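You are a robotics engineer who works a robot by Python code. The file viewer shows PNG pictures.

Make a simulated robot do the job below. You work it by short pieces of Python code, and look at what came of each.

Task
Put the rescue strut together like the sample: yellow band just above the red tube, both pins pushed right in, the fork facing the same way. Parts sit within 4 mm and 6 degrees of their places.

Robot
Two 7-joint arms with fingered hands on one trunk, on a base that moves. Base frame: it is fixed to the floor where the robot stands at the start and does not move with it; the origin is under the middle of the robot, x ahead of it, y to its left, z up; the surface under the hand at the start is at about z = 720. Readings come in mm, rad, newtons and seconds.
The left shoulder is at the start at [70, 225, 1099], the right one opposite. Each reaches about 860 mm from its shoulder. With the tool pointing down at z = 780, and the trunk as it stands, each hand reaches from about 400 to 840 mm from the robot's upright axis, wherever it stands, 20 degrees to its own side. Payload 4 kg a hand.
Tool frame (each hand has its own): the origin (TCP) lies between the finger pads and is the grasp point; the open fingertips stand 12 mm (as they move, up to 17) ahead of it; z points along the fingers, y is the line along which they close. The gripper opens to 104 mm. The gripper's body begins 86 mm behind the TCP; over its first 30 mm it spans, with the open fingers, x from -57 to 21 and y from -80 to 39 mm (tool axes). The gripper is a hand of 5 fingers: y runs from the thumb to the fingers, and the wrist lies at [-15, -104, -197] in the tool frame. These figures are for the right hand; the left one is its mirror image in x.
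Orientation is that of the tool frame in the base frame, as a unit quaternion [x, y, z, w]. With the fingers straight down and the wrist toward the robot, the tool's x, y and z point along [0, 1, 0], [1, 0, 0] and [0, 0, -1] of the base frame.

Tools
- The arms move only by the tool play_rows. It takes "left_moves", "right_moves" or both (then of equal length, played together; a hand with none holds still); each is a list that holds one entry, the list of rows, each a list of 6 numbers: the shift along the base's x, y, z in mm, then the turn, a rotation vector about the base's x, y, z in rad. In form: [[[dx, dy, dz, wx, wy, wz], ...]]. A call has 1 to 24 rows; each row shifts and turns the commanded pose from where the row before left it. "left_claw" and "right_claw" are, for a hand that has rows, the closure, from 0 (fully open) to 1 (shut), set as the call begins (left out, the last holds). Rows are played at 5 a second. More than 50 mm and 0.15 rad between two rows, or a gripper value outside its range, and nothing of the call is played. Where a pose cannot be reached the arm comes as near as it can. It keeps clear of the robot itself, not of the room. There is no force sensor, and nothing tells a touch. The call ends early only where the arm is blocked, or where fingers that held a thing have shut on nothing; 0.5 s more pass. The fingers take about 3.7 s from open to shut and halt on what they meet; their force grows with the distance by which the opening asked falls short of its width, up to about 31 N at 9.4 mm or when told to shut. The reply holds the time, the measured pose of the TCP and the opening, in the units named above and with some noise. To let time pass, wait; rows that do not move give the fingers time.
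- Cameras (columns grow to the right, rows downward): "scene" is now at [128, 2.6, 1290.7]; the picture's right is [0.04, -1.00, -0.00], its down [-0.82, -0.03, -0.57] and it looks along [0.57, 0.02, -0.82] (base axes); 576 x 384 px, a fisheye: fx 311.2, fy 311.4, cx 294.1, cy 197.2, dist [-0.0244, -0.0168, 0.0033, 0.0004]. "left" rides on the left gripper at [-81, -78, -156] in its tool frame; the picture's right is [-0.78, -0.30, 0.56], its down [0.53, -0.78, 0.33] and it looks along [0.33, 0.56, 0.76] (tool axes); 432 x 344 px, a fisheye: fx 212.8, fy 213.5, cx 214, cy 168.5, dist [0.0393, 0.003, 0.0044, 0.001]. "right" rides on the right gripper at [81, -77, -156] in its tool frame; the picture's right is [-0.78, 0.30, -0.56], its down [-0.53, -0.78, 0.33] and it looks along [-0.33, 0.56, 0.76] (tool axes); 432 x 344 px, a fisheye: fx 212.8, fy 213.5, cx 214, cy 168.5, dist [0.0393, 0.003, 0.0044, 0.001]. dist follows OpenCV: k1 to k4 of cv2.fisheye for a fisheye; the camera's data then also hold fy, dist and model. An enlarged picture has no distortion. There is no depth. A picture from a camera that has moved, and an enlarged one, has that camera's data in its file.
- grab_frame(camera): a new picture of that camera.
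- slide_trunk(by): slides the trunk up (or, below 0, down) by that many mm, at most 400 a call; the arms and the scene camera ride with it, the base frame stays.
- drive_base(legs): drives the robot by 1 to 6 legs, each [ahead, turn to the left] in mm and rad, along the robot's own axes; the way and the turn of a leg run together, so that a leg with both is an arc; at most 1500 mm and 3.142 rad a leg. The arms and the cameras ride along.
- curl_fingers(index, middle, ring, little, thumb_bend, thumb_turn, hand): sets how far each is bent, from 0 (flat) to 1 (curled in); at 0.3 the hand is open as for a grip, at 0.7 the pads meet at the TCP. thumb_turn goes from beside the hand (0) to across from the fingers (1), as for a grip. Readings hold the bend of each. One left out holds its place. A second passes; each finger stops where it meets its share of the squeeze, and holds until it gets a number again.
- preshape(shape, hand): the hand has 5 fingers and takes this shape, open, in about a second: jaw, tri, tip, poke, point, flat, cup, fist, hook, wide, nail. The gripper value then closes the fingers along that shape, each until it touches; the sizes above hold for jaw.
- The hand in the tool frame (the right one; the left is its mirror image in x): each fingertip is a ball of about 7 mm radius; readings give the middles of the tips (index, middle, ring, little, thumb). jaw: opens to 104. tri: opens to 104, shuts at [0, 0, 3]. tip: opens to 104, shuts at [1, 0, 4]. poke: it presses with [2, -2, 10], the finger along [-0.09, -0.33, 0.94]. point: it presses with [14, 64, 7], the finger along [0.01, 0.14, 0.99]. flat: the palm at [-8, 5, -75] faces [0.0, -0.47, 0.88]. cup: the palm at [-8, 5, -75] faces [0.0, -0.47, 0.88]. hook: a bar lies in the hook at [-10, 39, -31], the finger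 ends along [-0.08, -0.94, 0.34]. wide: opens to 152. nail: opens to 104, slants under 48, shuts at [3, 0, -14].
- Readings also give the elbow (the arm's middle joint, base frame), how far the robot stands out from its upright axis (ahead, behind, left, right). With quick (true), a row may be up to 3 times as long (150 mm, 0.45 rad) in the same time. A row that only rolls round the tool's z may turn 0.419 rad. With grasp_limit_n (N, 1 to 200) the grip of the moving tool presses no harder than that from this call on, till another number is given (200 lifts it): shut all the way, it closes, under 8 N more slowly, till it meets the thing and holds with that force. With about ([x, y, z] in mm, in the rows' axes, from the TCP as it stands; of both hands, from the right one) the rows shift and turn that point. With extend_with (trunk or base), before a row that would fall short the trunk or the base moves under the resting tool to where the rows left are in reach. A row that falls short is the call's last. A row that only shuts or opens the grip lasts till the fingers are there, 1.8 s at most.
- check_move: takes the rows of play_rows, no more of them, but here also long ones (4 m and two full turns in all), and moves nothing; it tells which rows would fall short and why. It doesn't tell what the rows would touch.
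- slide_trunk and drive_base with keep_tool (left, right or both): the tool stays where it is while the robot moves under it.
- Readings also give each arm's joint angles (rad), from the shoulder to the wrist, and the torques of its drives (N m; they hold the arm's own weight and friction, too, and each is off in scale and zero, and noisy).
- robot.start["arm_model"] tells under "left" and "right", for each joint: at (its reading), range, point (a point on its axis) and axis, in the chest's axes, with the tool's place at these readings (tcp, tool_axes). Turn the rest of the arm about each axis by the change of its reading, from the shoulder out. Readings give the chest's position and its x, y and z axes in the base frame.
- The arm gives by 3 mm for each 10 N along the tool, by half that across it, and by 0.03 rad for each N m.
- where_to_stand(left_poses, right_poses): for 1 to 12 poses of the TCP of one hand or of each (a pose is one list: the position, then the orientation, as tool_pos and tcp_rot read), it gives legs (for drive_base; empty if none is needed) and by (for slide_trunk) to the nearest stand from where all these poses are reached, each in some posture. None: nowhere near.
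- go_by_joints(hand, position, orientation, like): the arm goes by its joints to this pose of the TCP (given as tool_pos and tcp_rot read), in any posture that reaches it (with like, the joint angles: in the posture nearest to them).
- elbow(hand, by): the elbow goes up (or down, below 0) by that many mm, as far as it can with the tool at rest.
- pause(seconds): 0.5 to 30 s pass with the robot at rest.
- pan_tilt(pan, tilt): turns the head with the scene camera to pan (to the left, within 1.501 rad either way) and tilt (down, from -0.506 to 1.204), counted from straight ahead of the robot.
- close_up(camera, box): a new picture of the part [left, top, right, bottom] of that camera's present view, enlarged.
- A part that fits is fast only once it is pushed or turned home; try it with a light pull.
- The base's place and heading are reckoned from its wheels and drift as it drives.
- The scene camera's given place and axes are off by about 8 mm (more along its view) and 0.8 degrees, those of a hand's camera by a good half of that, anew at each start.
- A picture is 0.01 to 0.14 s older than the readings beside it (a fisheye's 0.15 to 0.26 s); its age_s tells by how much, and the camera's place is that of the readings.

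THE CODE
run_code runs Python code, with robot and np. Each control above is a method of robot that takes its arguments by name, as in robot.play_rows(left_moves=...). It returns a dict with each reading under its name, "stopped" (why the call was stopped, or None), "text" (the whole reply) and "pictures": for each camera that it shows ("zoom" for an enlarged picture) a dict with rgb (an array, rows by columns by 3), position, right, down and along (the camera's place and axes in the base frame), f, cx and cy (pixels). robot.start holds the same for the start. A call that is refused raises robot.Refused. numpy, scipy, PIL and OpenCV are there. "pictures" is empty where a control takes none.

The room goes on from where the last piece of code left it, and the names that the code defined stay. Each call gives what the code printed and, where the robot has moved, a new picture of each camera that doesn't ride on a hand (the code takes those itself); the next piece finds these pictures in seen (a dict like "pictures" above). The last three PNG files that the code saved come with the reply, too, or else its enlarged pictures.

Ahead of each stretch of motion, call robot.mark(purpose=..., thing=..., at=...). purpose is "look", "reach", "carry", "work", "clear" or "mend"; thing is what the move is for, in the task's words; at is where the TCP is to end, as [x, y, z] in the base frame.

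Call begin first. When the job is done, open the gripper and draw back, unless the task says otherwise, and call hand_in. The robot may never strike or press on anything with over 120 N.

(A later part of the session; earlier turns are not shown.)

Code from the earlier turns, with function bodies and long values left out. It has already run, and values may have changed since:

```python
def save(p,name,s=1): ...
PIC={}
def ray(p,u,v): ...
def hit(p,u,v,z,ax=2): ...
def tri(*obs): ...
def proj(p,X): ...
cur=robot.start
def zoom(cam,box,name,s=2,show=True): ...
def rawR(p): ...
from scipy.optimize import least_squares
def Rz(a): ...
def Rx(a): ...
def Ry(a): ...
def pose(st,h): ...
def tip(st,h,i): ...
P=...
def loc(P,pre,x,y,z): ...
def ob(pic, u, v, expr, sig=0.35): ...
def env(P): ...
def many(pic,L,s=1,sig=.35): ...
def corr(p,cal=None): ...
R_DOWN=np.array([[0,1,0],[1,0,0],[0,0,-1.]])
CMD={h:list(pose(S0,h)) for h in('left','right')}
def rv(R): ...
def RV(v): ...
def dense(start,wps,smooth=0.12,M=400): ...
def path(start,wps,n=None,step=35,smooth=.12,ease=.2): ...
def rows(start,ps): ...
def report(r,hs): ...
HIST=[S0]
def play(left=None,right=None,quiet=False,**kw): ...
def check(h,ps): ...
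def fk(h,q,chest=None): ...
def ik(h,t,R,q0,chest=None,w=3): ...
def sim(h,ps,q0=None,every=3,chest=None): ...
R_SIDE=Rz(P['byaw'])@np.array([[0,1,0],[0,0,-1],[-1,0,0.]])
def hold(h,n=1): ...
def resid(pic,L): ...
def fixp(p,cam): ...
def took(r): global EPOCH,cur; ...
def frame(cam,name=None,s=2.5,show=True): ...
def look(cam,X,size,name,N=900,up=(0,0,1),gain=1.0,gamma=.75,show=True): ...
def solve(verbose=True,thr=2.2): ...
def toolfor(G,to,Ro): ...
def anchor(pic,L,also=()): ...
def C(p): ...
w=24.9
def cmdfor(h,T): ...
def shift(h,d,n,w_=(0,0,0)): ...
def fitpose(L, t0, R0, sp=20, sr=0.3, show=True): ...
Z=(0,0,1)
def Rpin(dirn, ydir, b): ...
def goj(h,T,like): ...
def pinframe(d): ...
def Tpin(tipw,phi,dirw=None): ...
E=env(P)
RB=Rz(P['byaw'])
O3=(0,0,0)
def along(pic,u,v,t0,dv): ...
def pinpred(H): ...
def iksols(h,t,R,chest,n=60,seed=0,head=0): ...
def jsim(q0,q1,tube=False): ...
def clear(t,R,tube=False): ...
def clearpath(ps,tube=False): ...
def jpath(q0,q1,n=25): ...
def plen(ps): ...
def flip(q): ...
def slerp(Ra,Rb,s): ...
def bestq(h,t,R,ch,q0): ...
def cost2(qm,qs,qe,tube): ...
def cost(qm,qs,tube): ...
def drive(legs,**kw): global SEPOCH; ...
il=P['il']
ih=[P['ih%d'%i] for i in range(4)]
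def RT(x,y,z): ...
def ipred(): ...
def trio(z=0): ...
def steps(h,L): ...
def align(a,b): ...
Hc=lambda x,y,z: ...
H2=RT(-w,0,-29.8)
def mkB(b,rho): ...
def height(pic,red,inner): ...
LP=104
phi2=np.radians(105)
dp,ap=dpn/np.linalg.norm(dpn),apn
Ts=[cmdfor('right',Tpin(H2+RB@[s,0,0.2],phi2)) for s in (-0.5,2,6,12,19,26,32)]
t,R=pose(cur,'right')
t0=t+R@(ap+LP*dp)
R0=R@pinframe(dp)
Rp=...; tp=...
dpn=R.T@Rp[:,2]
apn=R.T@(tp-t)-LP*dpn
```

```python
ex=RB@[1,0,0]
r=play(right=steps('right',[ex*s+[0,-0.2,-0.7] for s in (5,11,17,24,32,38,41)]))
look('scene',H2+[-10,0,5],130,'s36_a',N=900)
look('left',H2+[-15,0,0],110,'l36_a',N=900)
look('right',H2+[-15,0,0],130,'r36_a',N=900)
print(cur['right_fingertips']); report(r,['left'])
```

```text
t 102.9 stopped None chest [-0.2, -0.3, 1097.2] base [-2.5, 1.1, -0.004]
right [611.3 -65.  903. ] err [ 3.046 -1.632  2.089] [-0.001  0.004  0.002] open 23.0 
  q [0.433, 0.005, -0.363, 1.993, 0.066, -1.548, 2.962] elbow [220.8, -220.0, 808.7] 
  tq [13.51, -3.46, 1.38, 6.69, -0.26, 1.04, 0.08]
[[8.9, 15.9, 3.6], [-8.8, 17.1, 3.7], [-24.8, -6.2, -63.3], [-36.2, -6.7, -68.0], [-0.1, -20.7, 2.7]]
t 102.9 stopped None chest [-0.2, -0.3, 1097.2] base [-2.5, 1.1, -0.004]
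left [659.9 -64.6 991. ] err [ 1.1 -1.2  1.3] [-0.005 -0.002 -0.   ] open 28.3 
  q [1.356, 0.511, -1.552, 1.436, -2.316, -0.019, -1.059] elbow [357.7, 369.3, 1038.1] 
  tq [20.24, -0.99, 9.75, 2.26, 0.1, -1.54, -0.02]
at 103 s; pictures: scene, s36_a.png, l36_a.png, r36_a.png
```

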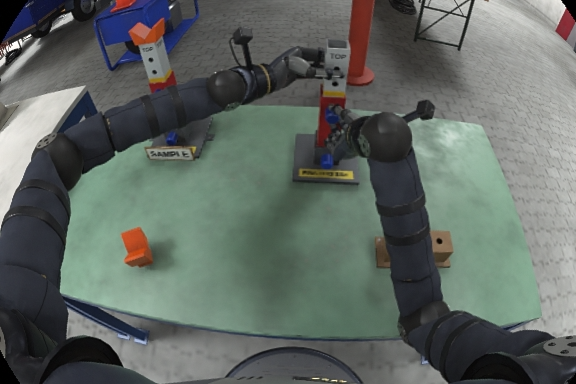

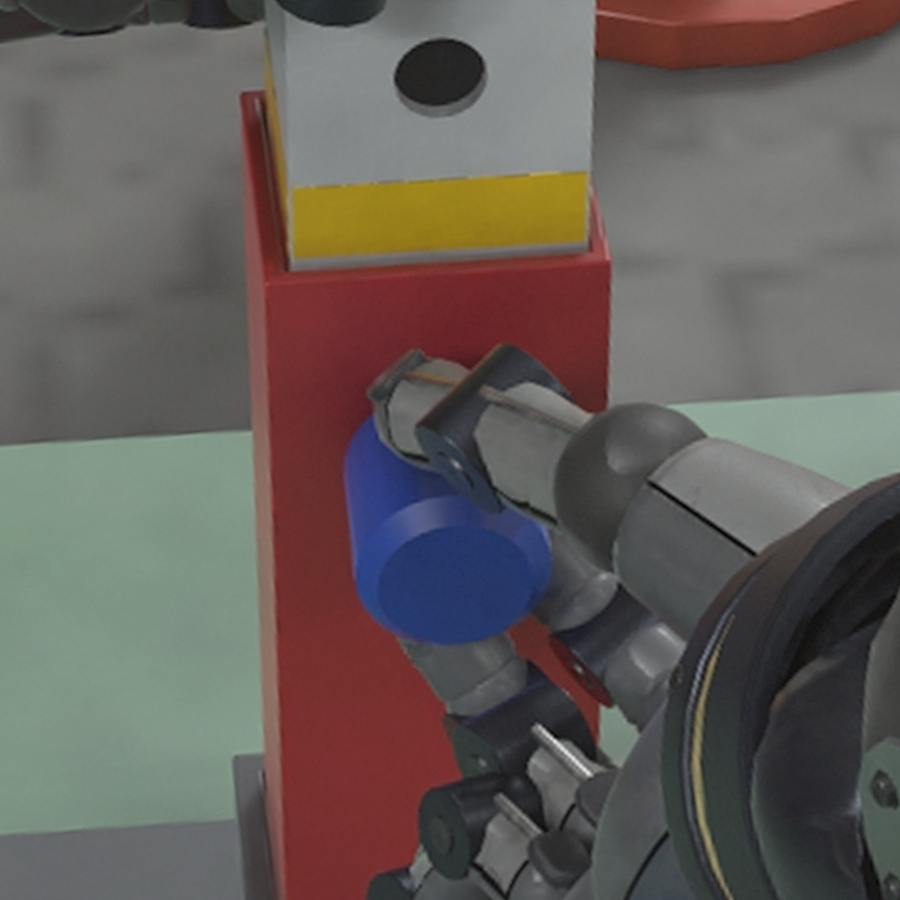

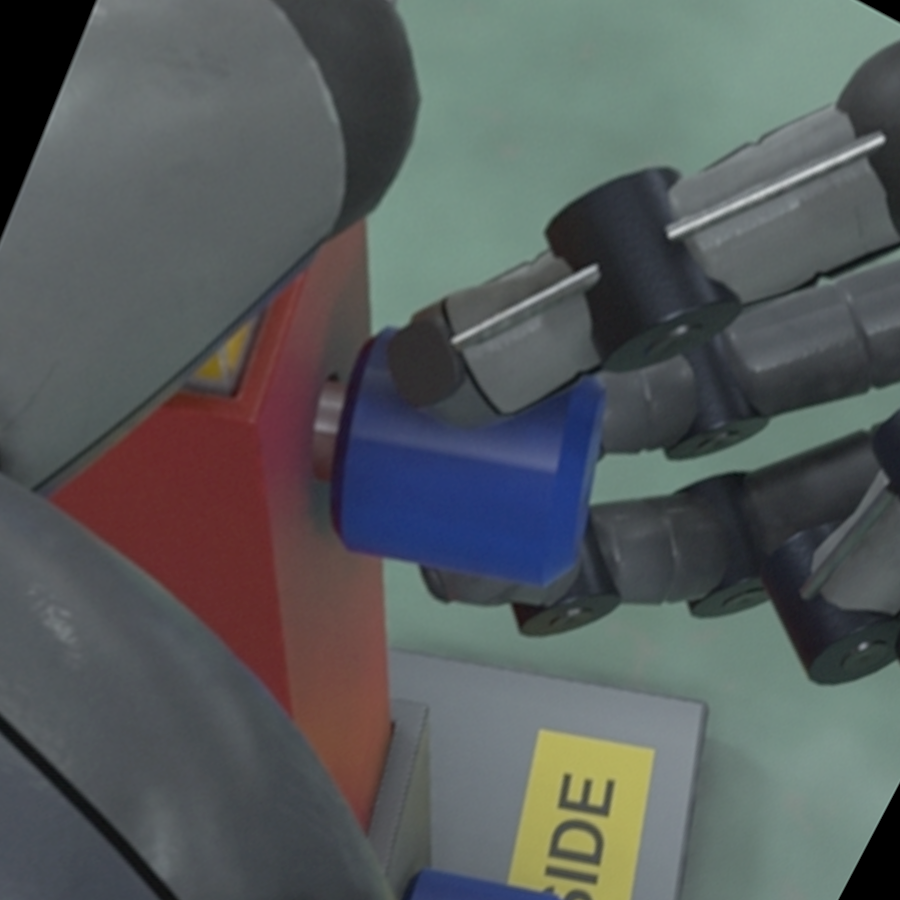

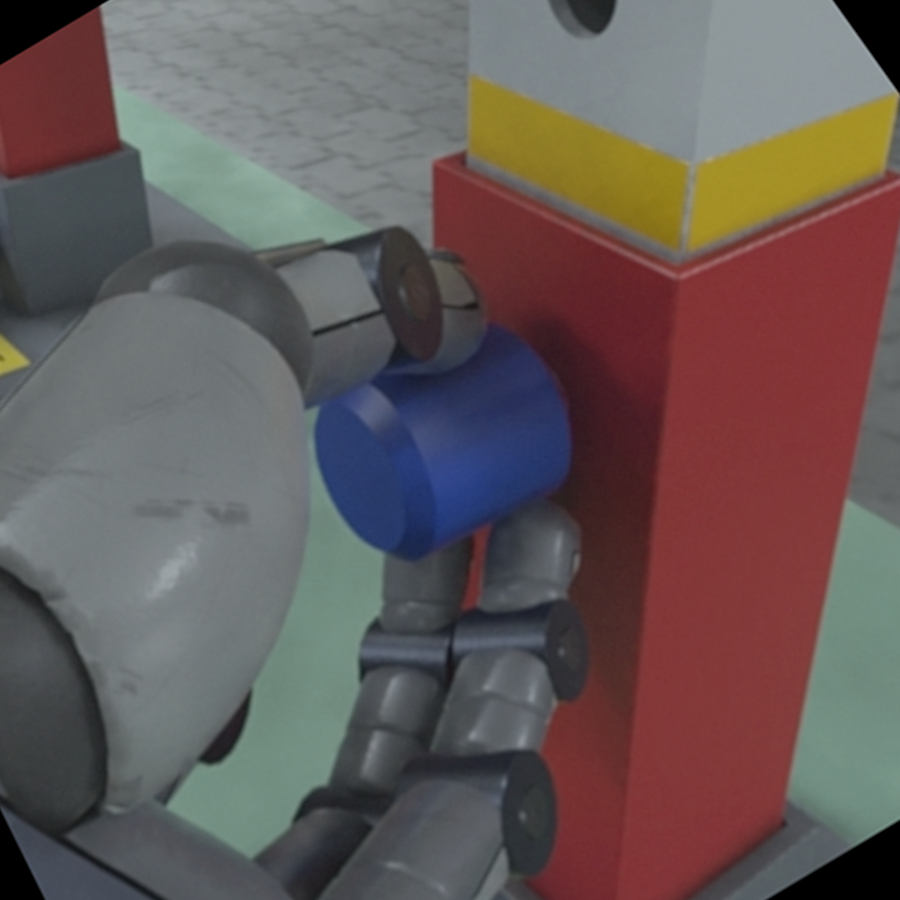

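```python
anchor('s36_a',[(266,287,RT(-w,w,0)),(611,263,RT(-w,-w,0))])
anchor('r36_a',[(434,165,RT(-w,w,0)),(679,277,RT(-w,-w,0))])
anchor('l36_a',[(258,424,RT(-w,w,0))])
print('knob top',along('s36_a',453,578,H2,ex),along('r36_a',362,478,H2,ex),along('l36_a',597,470,H2,ex))
print(tri((C('s36_a'),453,578),(C('r36_a'),362,478))-H2)
for i in (0,1,4): print(RB.T@(tip(cur,'right',i)-H2))
```

```text
s36_a shift [ 0.327 -0.438  0.527] spread [0.31 0.31]
r36_a shift [-1.835  0.459 -2.027] spread [0.56 0.56]
l36_a shift [-0.306  0.495 -0.48 ] spread [0.]
knob top -31.652654973384372 -32.475147676149525 -33.42565594731954
Traceback (most recent call last):
  File "code111", line 6, in <module>
    print(tri((C('s36_a'),453,578),(C('r36_a'),362,478))-H2)
          ~~~~~~~~~~~~~~~~~~~~~~~~~~~~~~~~~~~~~~~~~~~~~~^~~
ValueError: setting an array element with a sequence. The requested array has an inhomogeneous shape after 1 dimensions. The detected shape was (2,) + inhomogeneous part.
at 103 s; pictures: none, as the robot has not moved
```

```python
print(tri((C('s36_a'),453,578),(C('r36_a'),362,478)))
for i in (0,1,4): print(RB.T@(tip(cur,'right',i)+PIC['r36_a']['shift']-H2))
for h in HIST:
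    if 58<h['time']<80: print(h['time'],h['right_tool_pos'],h['right_opening'],h['right_joint torques'],h['right_bend'])
```

```text
(array([598.044, -59.2  , 901.555]), [0.3, 0.3])
[-12.191 -13.954 -14.664]
[-20.62    0.682 -20.094]
[-18.45    2.659  18.596]
58.9 [515.1, -287.4, 879.8] 51.2 [9.05, 9.24, 6.94, 2.31, 0.43, 0.55, 0.12] [0.5, 0.5, 0.95, 0.96, 0.5, 1.0]
60.6 [515.3, -286.9, 880.0] 51.2 [8.49, 9.63, 6.95, 2.31, 0.44, 0.58, 0.13] [0.5, 0.5, 0.95, 0.96, 0.5, 1.0]
62.4 [396.4, -284.6, 879.6] 51.2 [9.03, 8.99, 6.83, 2.19, 0.44, 0.48, 0.13] [0.5, 0.5, 0.95, 0.96, 0.5, 1.0]
67.8 [397.2, -286.4, 822.2] 51.2 [8.83, 9.29, 6.92, 3.07, 0.42, 0.52, 0.14] [0.5, 0.5, 0.95, 0.96, 0.5, 1.0]
69.7 [397.3, -286.6, 822.1] 16.3 [9.1, 9.57, 7.02, 3.06, 0.41, 0.42, 0.15] [0.64, 0.64, 0.98, 0.99, 0.62, 1.0]
71.3 [398.6, -286.6, 901.5] 14.9 [9.62, 8.53, 6.91, 1.86, 0.53, 0.55, 0.17] [0.63, 0.64, 1.0, 1.0, 0.62, 1.0]
73.1 [398.7, -286.6, 901.1] 14.9 [9.55, 9.02, 7.11, 2.06, 0.48, 0.61, 0.14] [0.63, 0.64, 1.0, 1.0, 0.62, 1.0]
74.0 [398.7, -286.5, 901.1] 11.6 [9.67, 8.95, 7.09, 2.13, 0.47, 0.62, 0.15] [0.54, 0.75, 1.0, 1.0, 0.65, 1.0]
75.1 [398.8, -286.5, 901.1] 11.5 [9.57, 8.9, 7.05, 2.17, 0.48, 0.57, 0.15] [0.52, 0.74, 1.0, 1.0, 0.65, 1.0]
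76.7 [394.2, -299.8, 868.9] 11.1 [9.48, 11.07, 7.24, 3.02, 0.7, 0.4, 0.18] [0.52, 0.73, 1.0, 1.0, 0.66, 1.0]
78.9 [396.6, -297.9, 860.1] 0.0 [9.04, 9.77, 6.97, 2.69, 0.6, 0.45, 0.12] [0.7, 0.69, 0.96, 0.96, 0.71, 1.0]
at 103 s; pictures: none, as the robot has not moved
```

```python
c36=[CMD['right'][0].copy(),CMD['right'][1].copy()]
r=play(right=steps('right',[ex*s+[0,0,-0.5] for s in (0,0.5,2.5,5,7.5,9.5)]),right_claw=0.88)
look('scene',H2+[-10,0,5],130,'s37_a',N=900)
look('left',H2+[-15,0,0],110,'l37_a',N=900)
look('right',H2+[-15,0,0],130,'r37_a',N=900)
print(cur['right_fingertips']); report(r,['left'])
```

```text
t 104.8 stopped None chest [-2.1, -0.3, 1096.7] base [-2.5, 1.1, -0.004]
right [615.5 -66.5 903.5] err [-2.252 -2.964  3.089] [ 0.001  0.002 -0.001] open 18.6 
  q [0.445, 0.002, -0.354, 1.972, 0.068, -1.539, 2.957] elbow [228.5, -218.7, 806.5] 
  tq [14.05, -4.22, 0.63, 4.61, 0.16, 1.47, -0.01]
[[7.9, 12.7, 3.0], [-8.5, 17.0, 4.2], [-26.1, -3.6, -64.9], [-37.1, -6.4, -70.2], [-1.0, -17.9, 2.5]]
t 104.8 stopped None chest [-2.1, -0.3, 1096.7] base [-2.5, 1.1, -0.004]
left [660.4 -63.7 989.3] err [ 1.6 -0.3 -0.4] [-0.003 -0.     0.   ] open 28.5 
  q [1.363, 0.511, -1.559, 1.433, -2.313, -0.024, -1.056] elbow [357.9, 371.6, 1035.7] 
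  tq [19.38, -3.07, 9.73, 4.14, -0.06, -1.95, -0.13]
at 105 s; pictures: scene, s37_a.png, l37_a.png, r37_a.png
```

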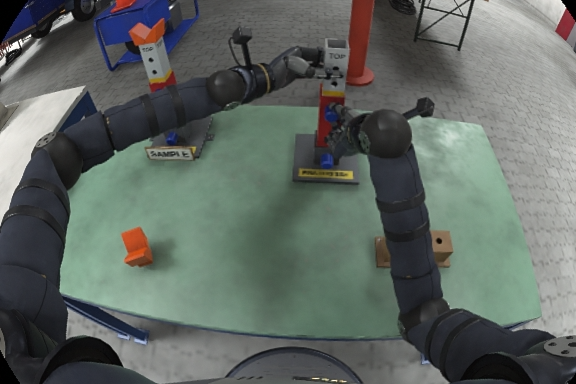

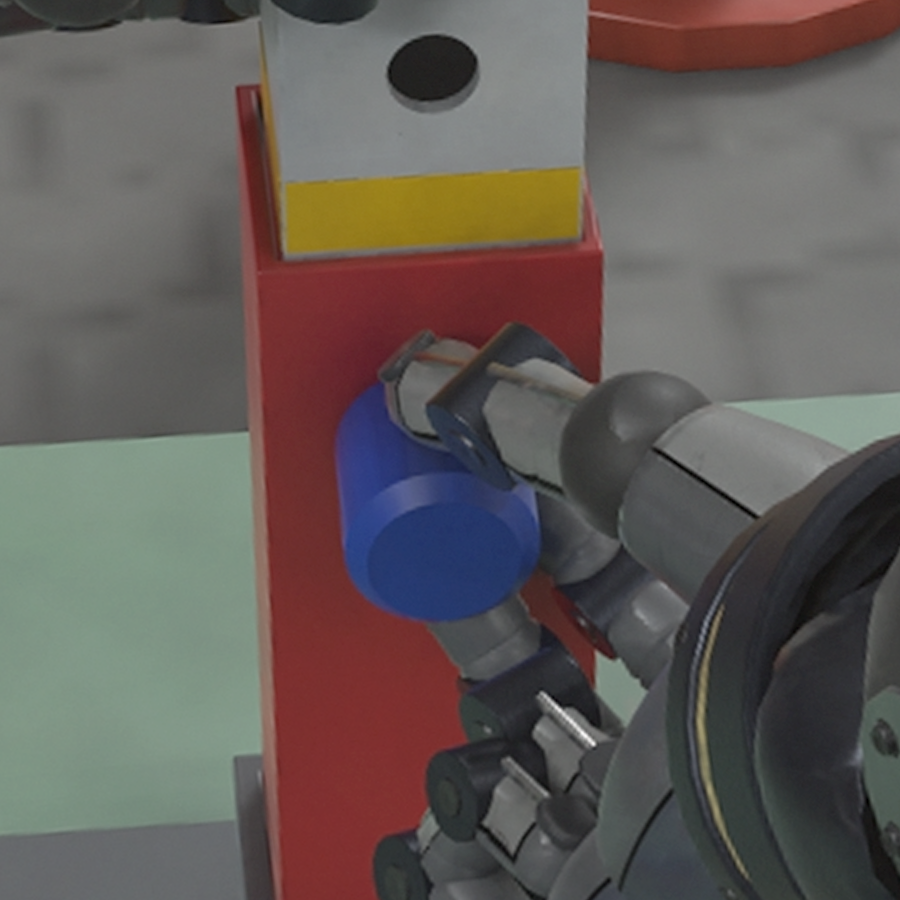

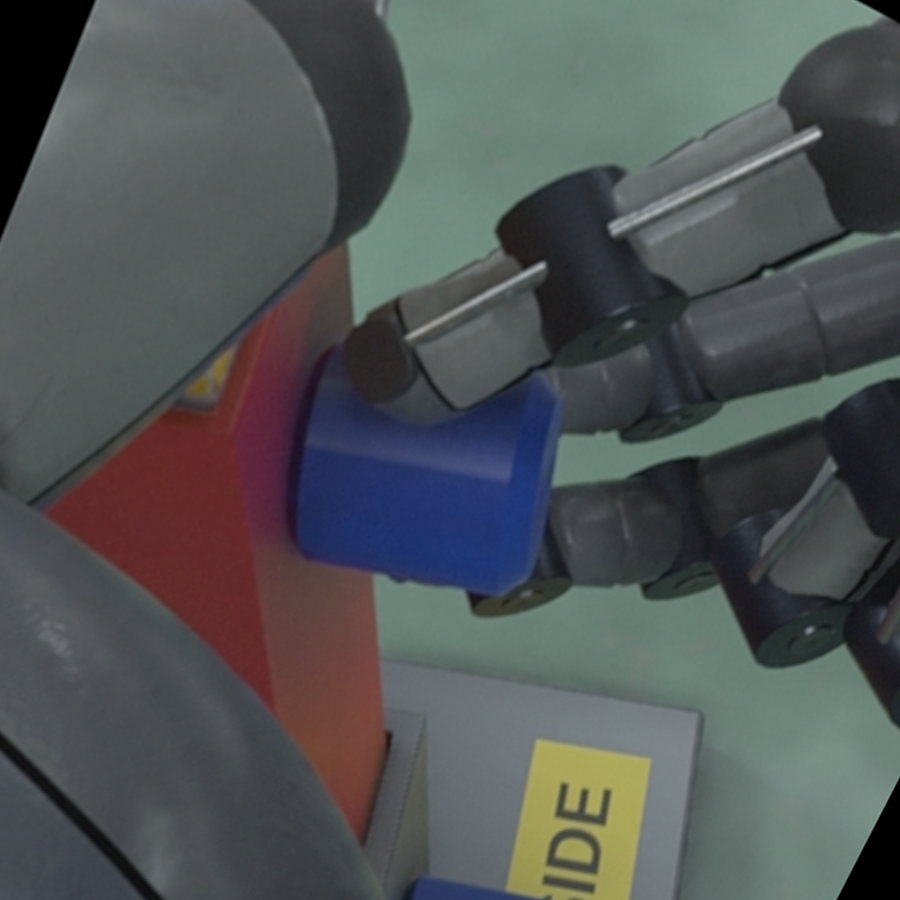

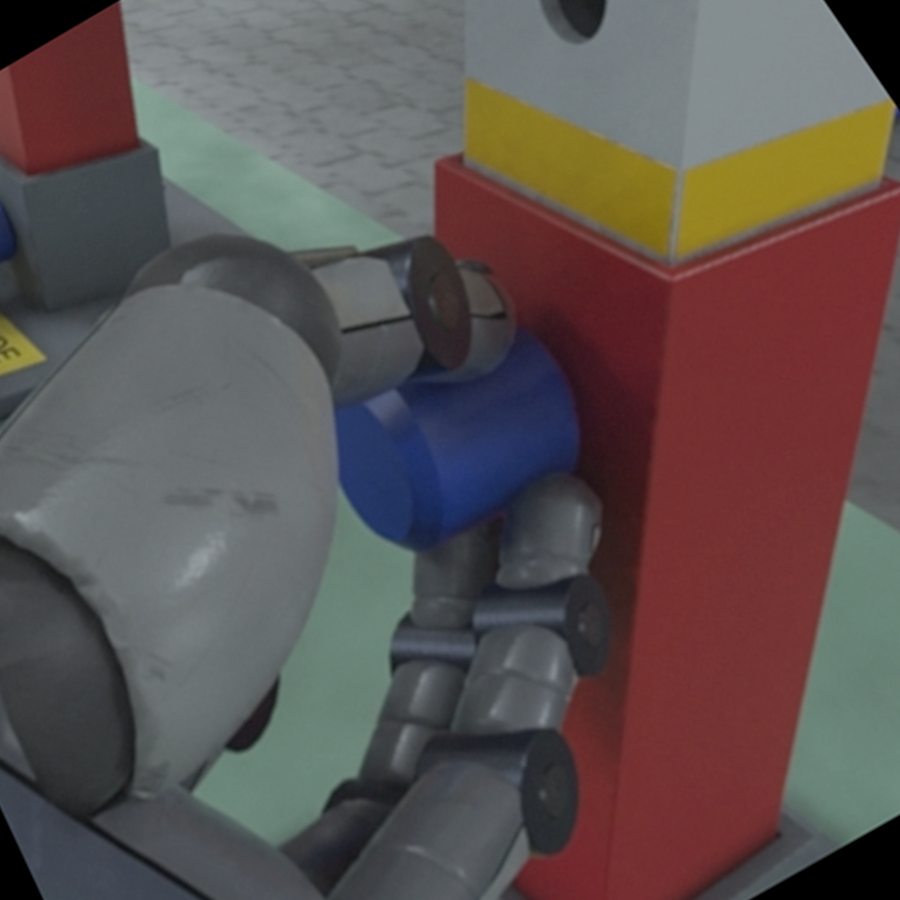

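```python
anchor('s37_a',[(258,277,RT(-w,w,0)),(604,254,RT(-w,-w,0))])
anchor('r37_a',[(436,168,RT(-w,w,0)),(673,282,RT(-w,-w,0))])
anchor('l37_a',[(233,438,RT(-w,w,0))])
print('knob top',along('s37_a',440,553,H2,ex),along('r37_a',373,473,H2,ex),along('l37_a',552,480,H2,ex))
print(tri((C('s37_a'),440,553),(C('r37_a'),373,473))[0]-H2)
look('left',H2+[-6,0,0],55,'l37_b',N=900,gamma=.6)
look('scene',[700,345,915],130,'s37_samp',N=900)
```

```text
s37_a shift [-0.575 -1.422 -0.571] spread [0.24 0.24]
r37_a shift [-1.397  0.2   -1.636] spread [0.7 0.7]
l37_a shift [-2.675 -1.335  0.293] spread [0.]
knob top -28.127504396720436 -29.791522769420382 -30.59396254902865
[-28.552   1.932  -0.563]
at 105 s; pictures: l37_b.png, s37_samp.png
```

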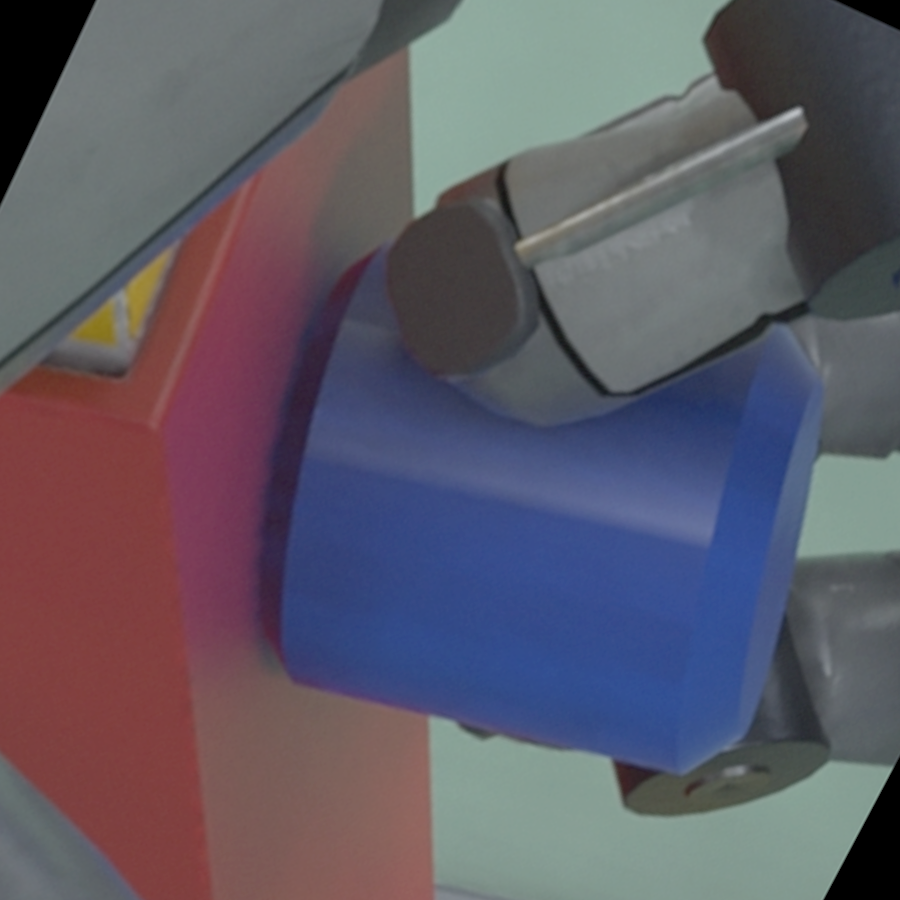

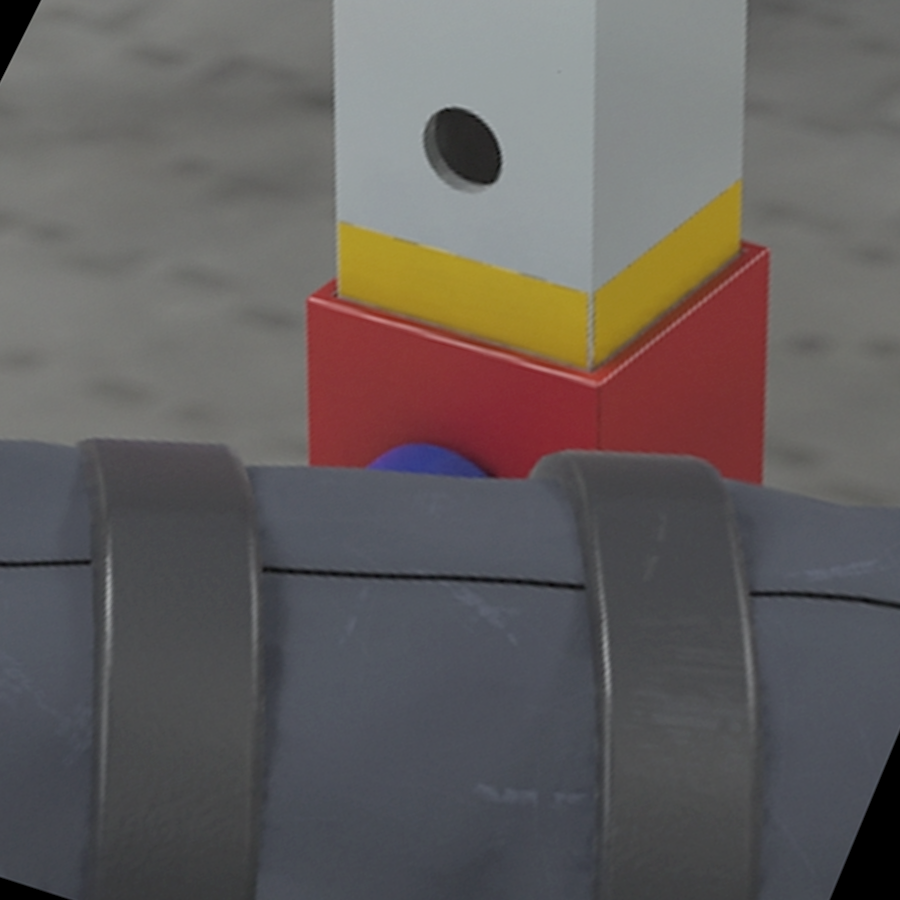

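```python
r=play(right=[(c36[0]+ex*s+[0,0,-0.5],c36[1]) for s in (11,11.3,8,4,1)])
look('scene',H2+[-10,0,5],130,'s38_a',N=900)
look('left',H2+[-6,0,0],55,'l38_b',N=900,gamma=.6)
look('right',H2+[-15,0,0],130,'r38_a',N=900)
print(cur['right_fingertips']); report(r,['left'])
```

```text
t 106.2 stopped None chest [-0.6, -0.1, 1096.7] base [-2.4, 1.1, -0.004]
right [611.1 -65.  902. ] err [ 1.847 -1.615  1.589] [ 0.001  0.001 -0.002] open 18.3 
  q [0.438, 0.01, -0.365, 1.99, 0.068, -1.546, 2.969] elbow [228.3, -217.5, 806.4] 
  tq [12.08, -4.43, -0.37, 6.65, 0.53, 0.88, -0.03]
[[9.6, 12.6, 3.3], [-7.4, 16.7, 4.0], [-26.1, -3.6, -64.9], [-37.1, -6.4, -70.2], [0.6, -17.3, 1.6]]
t 106.2 stopped None chest [-0.6, -0.1, 1096.7] base [-2.4, 1.1, -0.004]
left [658.2 -64.7 989.6] err [-0.6 -1.3 -0.1] [-0.005  0.    -0.002] open 28.2 
  q [1.361, 0.513, -1.56, 1.438, -2.313, -0.023, -1.056] elbow [359.2, 370.2, 1034.9] 
  tq [20.57, -1.51, 9.75, 2.05, 0.14, -1.7, -0.06]
at 106 s; pictures: scene, s38_a.png, l38_b.png, r38_a.png
```

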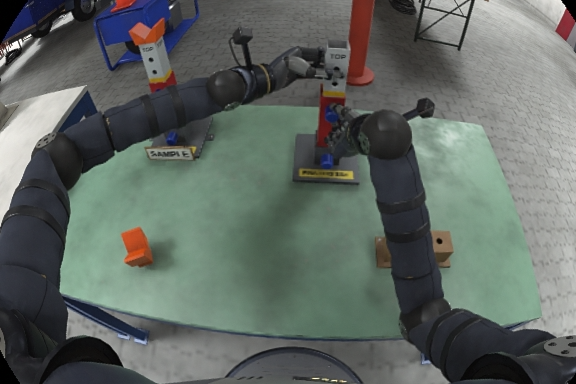

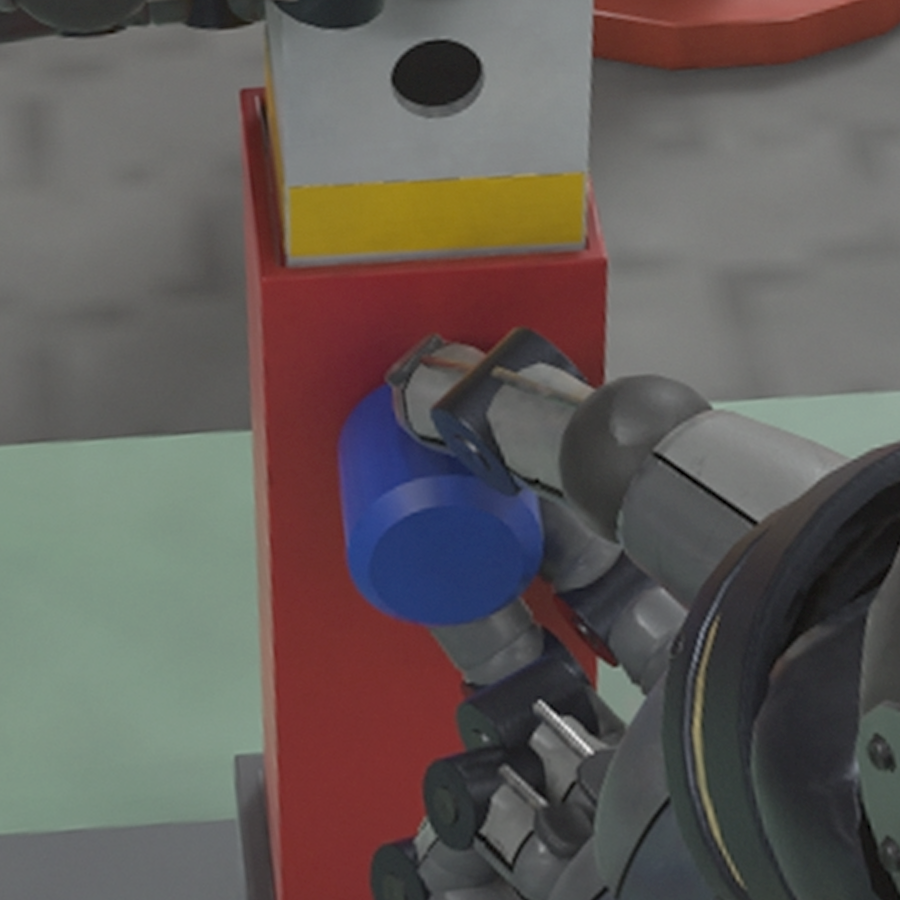

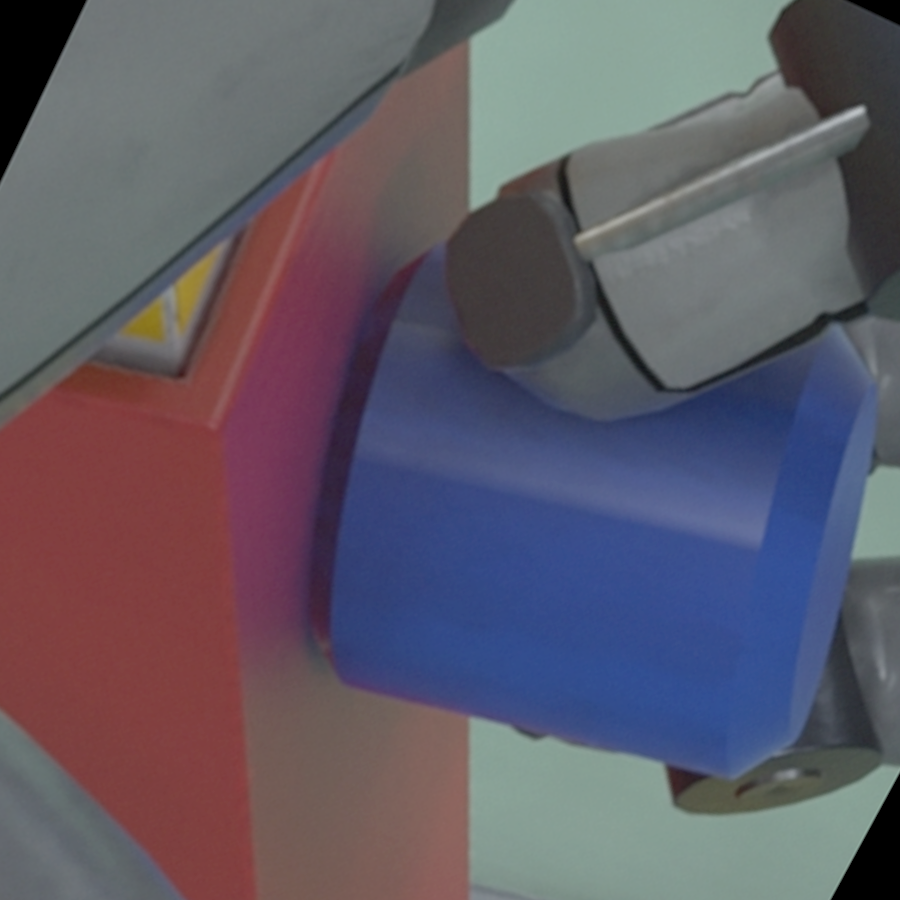

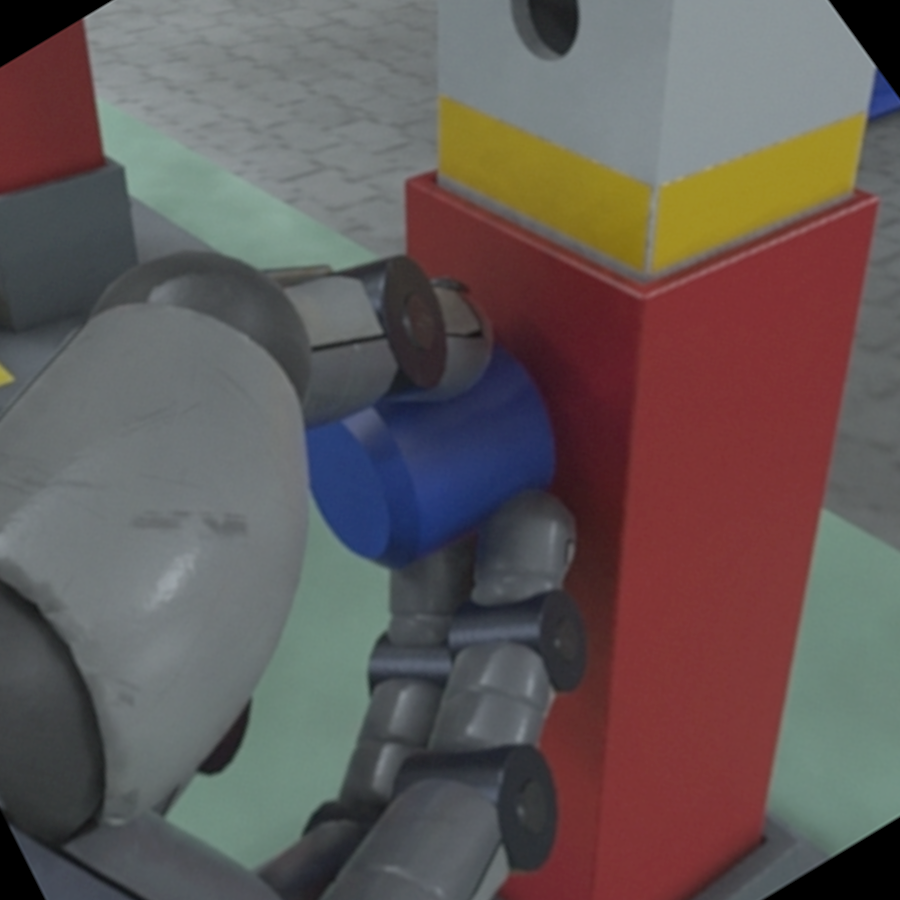

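```python
for h in HIST:
    if 26<h['time']<50: print(h['time'],h['right_tool_pos'],h['right_opening'],h['right_joint torques'])
look('scene',[355,335,760],130,'s38_fork',N=1100)
look('scene',[724,345,1055],130,'s38_sfork',N=1100)
look('right',[724,345,1055],200,'r38_sfork',N=900)
print([k for k in PIC if 'fork' in k]); print(robot.start['arm_model']['left'])
```

```text
27.8 [399.5, -206.8, 820.1] 18.7 [11.32, 6.47, 6.09, 4.42, 0.62, 0.38, 0.18]
29.4 [397.3, -209.2, 894.1] 17.2 [11.59, 5.9, 6.07, 3.18, 0.66, 0.58, 0.13]
33.5 [513.3, -59.0, 761.5] 16.6 [10.92, 1.49, 5.38, 6.41, -0.68, 0.89, 0.18]
34.6 [534.4, -59.1, 764.5] 16.6 [11.61, 1.44, 5.79, 6.44, -0.65, 0.9, 0.11]
36.3 [580.7, -58.2, 764.2] 16.5 [13.19, 0.27, 5.98, 6.41, -0.63, 0.99, 0.12]
37.7 [606.2, -58.1, 763.9] 16.5 [16.31, -1.01, 6.59, 6.61, -0.67, 1.7, 0.01]
38.4 [608.0, -58.6, 762.9] 16.6 [18.14, -0.48, 8.3, 5.14, -1.31, 1.81, -0.08]
39.4 [606.9, -58.1, 763.1] 16.2 [12.79, -1.76, 5.01, 7.79, -0.2, 1.39, 0.22]
40.5 [605.9, -57.0, 764.1] 41.7 [13.85, 0.95, 6.16, 5.63, -0.5, 0.81, 0.19]
44.6 [396.4, -287.3, 880.6] 51.2 [9.33, 9.04, 6.68, 2.13, 0.45, 0.51, 0.18]
48.6 [396.6, -287.2, 880.5] 51.2 [8.96, 9.42, 6.95, 2.23, 0.44, 0.56, 0.15]
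['z_fork', 'l_sfork', 's0_fork', 'l0_sfork', 's1_fork', 'l14_fork', 'l15_fork', 's15_fork', 's16_fork', 's38_fork', 's38_sfork', 'r38_sfork']
{'at': [1.04196, 0.18989, -0.44611, 1.74079, 0.36495, -2.00783, 0.51941], 'range': [[-1.15192, 2.96706], [-0.40143, 2.56563], [-2.56563, 2.56563], [0.03491, 2.51327], [-2.86234, 2.86234], [-2.00713, 2.00713], [-3.00197, 3.00197]], 'point': [[69.8, 155.1, 0.1], [69.8, 225.1, 0.0], [153.8, 243.8, -49.0], [360.2, 278.9, -148.6], [415.8, 236.6, -75.4], [494.7, 141.9, 95.6], [527.8, 141.9, 51.6]], 'axis': [[0.0, -1.0, 0.0001], [0.5043, 0.0001, 0.8635], [-0.848, -0.1887, 0.4953], [-0.0706, -0.886, -0.4583], [-0.3742, 0.4494, -0.8112], [-0.396, -0.8684, -0.2984], [-0.6013, -0.0004, 0.799]], 'slides': [False, False, False, False, False, False, False], 'tcp': [599.0, 127.0, -101.8], 'tool_axes': [[-0.0007, 1.0, 0.0], [1.0, 0.0007, -0.0006], [-0.0006, 0.0, -1.0]]}
at 106 s; pictures: s38_fork.png, s38_sfork.png, r38_sfork.png
```

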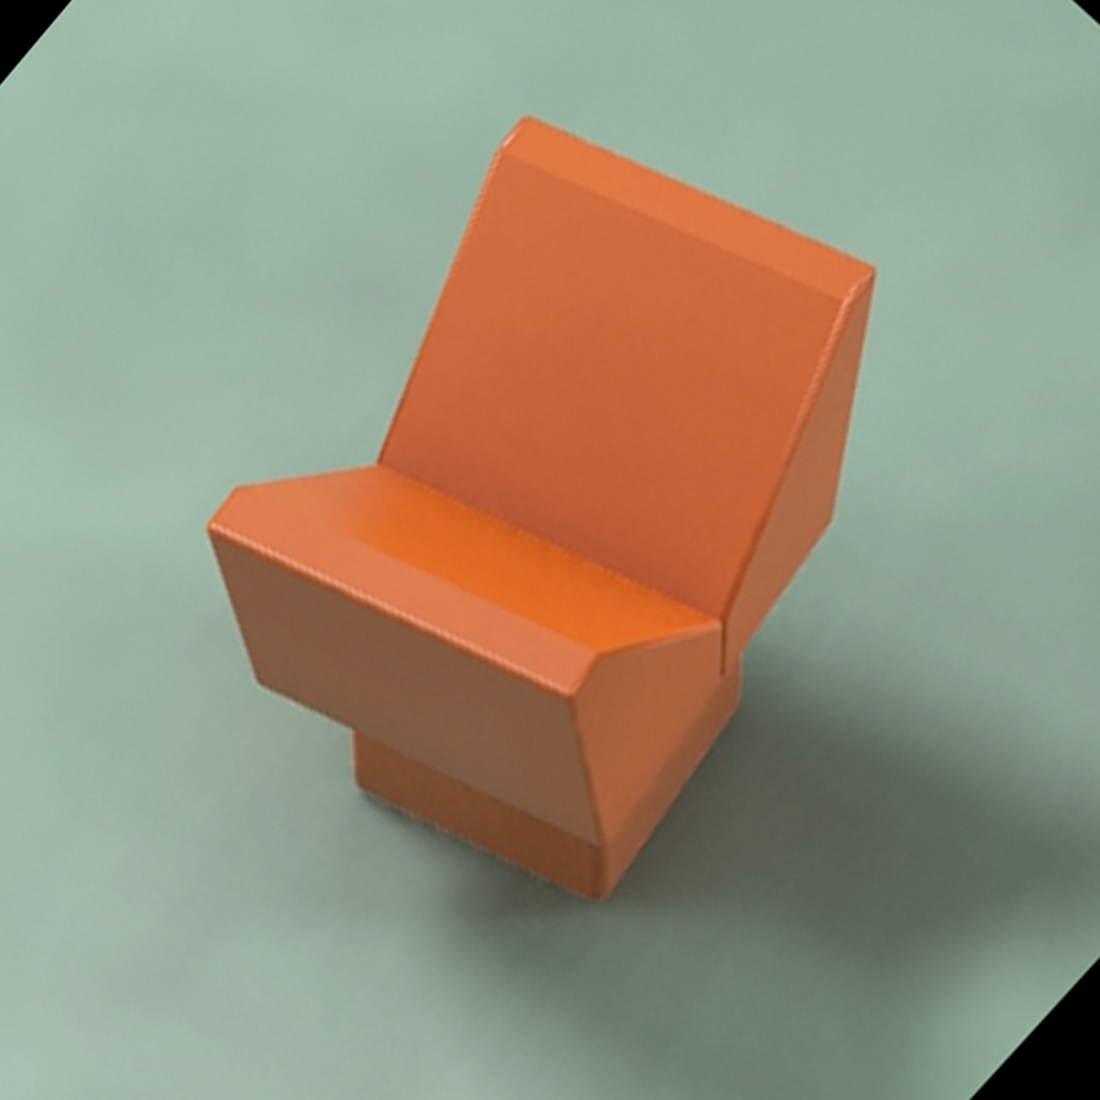

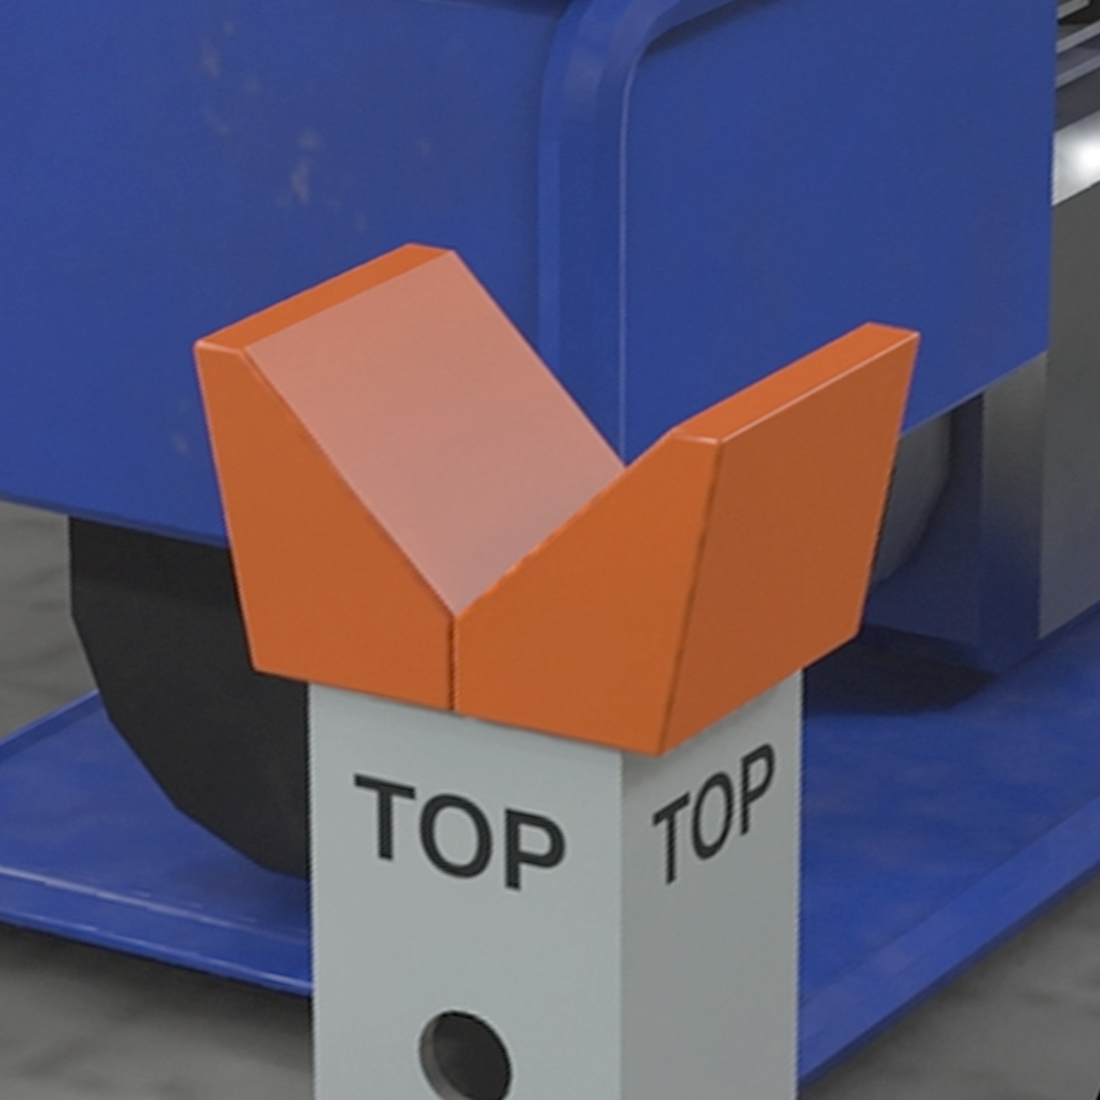

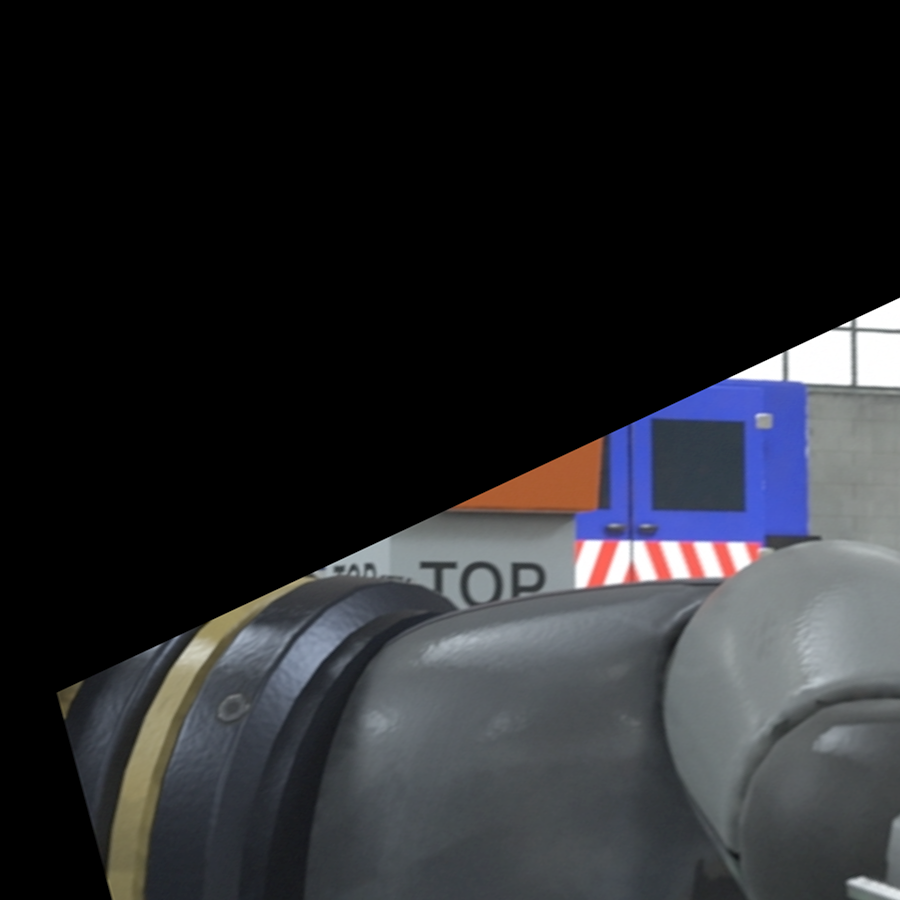

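```python
print({k:round(v,2) for k,v in P.items()})
FS=[(194,343,'-a,c,h'),(243,349,'-a,d,h'),(409,242,'a,c,h'),(454,249,'a,d,h'),(671,432,'-a,-d,h'),(722,441,'-a,-c,h'),(870,321,'a,-d,h'),(922,331,'a,-c,h'),(454,616,'-a,0,v'),(255,668,'-a,b,0'),(660,757,'-a,-b,0'),(858,634,'a,-b,0'),(465,1060,'-21.4,0,-hh')]
FT=[(523,114,'-a,c,h'),(498,150,'-a,d,h'),(877,265,'a,c,h'),(851,303,'a,d,h'),(235,488,'-a,-d,h'),(206,526,'-a,-c,h'),(600,655,'a,-d,h'),(573,699,'a,-c,h'),(378,464,'-a,0,v'),(724,620,'a,0,v'),(258,683,'-a,-b,0'),(606,850,'a,-b,0'),(832,521,'a,b,0'),(355,787,'-s,-s,-L'),(602,903,'s,-s,-L'),(742,700,'s,s,-L')]
ztab=E['B'](0,0,0)[2]; print('ztab',ztab)
keys=['a','b','c','d','h','v','s','L','hh']
def ff(x):
    g=dict(zip(keys,x[:9])); out=[]
    for pic,Ls,t0,yaw in(('s38_sfork',FS,x[9:12],x[12]),('s38_fork',FT,np.r_[x[13:15],720+g['L']],x[15])):
        for u,v,e in Ls:
            o,d=ray(C(pic),u,v); w_=t0+Rz(yaw)@np.array(eval(e,dict(g)))-o; out.append(w_-d*(w_@d))
    return np.r_[np.concatenate(out),(x[11]-1041)/5]
s_=least_squares(ff,[25,30,38,31,45,12,17.5,30,44,724,345,1041,0,355,335,-1.1])
FG=dict(zip(keys,s_.x[:9])); print({k:round(v,1) for k,v in FG.items()},s_.x[9:],np.degrees(s_.x[[12,15]]))
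print(np.linalg.norm(s_.fun[:-1].reshape(-1,3),axis=1).round(2))
tF0=np.r_[s_.x[13:15],720+FG['L']]; yawF=s_.x[15]
```

```text
{'tz': np.float64(719.91), 'bx': np.float64(654.56), 'by': np.float64(-61.28), 'byaw': np.float64(-0.02), 'so': np.float64(30.3), 'si': np.float64(25.65), 'sh': np.float64(71.71), 'ph': np.float64(12.36), 'lx0': np.float64(-70.33), 'lx1': np.float64(-46.24), 'ly': np.float64(65.11), 'hh': np.float64(41.86), 'rx': np.float64(513.95), 'ry': np.float64(110.45), 'ryaw': np.float64(0.09), 'rw': np.float64(24.77), 'rl': np.float64(99.72), 'rh0': np.float64(29.75), 'rh1': np.float64(29.63), 'ix': np.float64(510.92), 'iy': np.float64(456.58), 'iyaw': np.float64(1.33), 'iw': np.float64(21.4), 'il': np.float64(218.74), 'ib0': np.float64(111.0), 'ib1': np.float64(122.56), 'ih0': np.float64(29.97), 'ih1': np.float64(79.98), 'ih2': np.float64(139.58), 'ih3': np.float64(174.63), 'hx': np.float64(396.04), 'hy': np.float64(-248.53), 'hyaw': np.float64(-0.02), 'ha': np.float64(24.77), 'hb': np.float64(70.11), 'hz': np.float64(57.42), 'k0x': np.float64(396.88), 'k0y': np.float64(-207.89), 'k1x': np.float64(395.18), 'k1y': np.float64(-287.84), 'kz': np.float64(112.08), 'sbx': np.float64(724.24), 'sby': np.float64(252.11), 'sbz': np.float64(727.62)}
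ztab 719.9077536437976
{'a': np.float64(23.7), 'b': np.float64(27.8), 'c': np.float64(35.6), 'd': np.float64(29.1), 'h': np.float64(39.5), 'v': np.float64(11.9), 's': np.float64(17.5), 'L': np.float64(29.4), 'hh': np.float64(45.2)} [ 728.746  346.604 1040.406   -0.018  355.018  335.435   -1.127] [ -1.059 -64.577]
[0.24 0.28 0.07 0.1  0.17 0.12 0.27 0.14 0.09 0.09 0.03 0.17 0.09 0.23 0.12 0.13 0.1  0.32 0.16 0.3  0.11 0.31 0.16 0.14 0.1  0.18 0.23 0.16 0.21]
at 106 s; pictures: none, as the robot has not moved
```

```python
tF1=RT(0,0,0)+[0,0,il-ih[1]-29.8-1]; print(tF1)
RF0=Rz(yawF); RF1=RB
print(R_DOWN,R_SIDE)
```

```text
[ 654.559  -61.282 1039.827]
[[ 0.  1.  0.]
 [ 1.  0.  0.]
 [ 0.  0. -1.]] [[ 0.     1.    -0.019]
 [ 0.    -0.019 -1.   ]
 [-1.     0.     0.   ]]
at 106 s; pictures: none, as the robot has not moved
```

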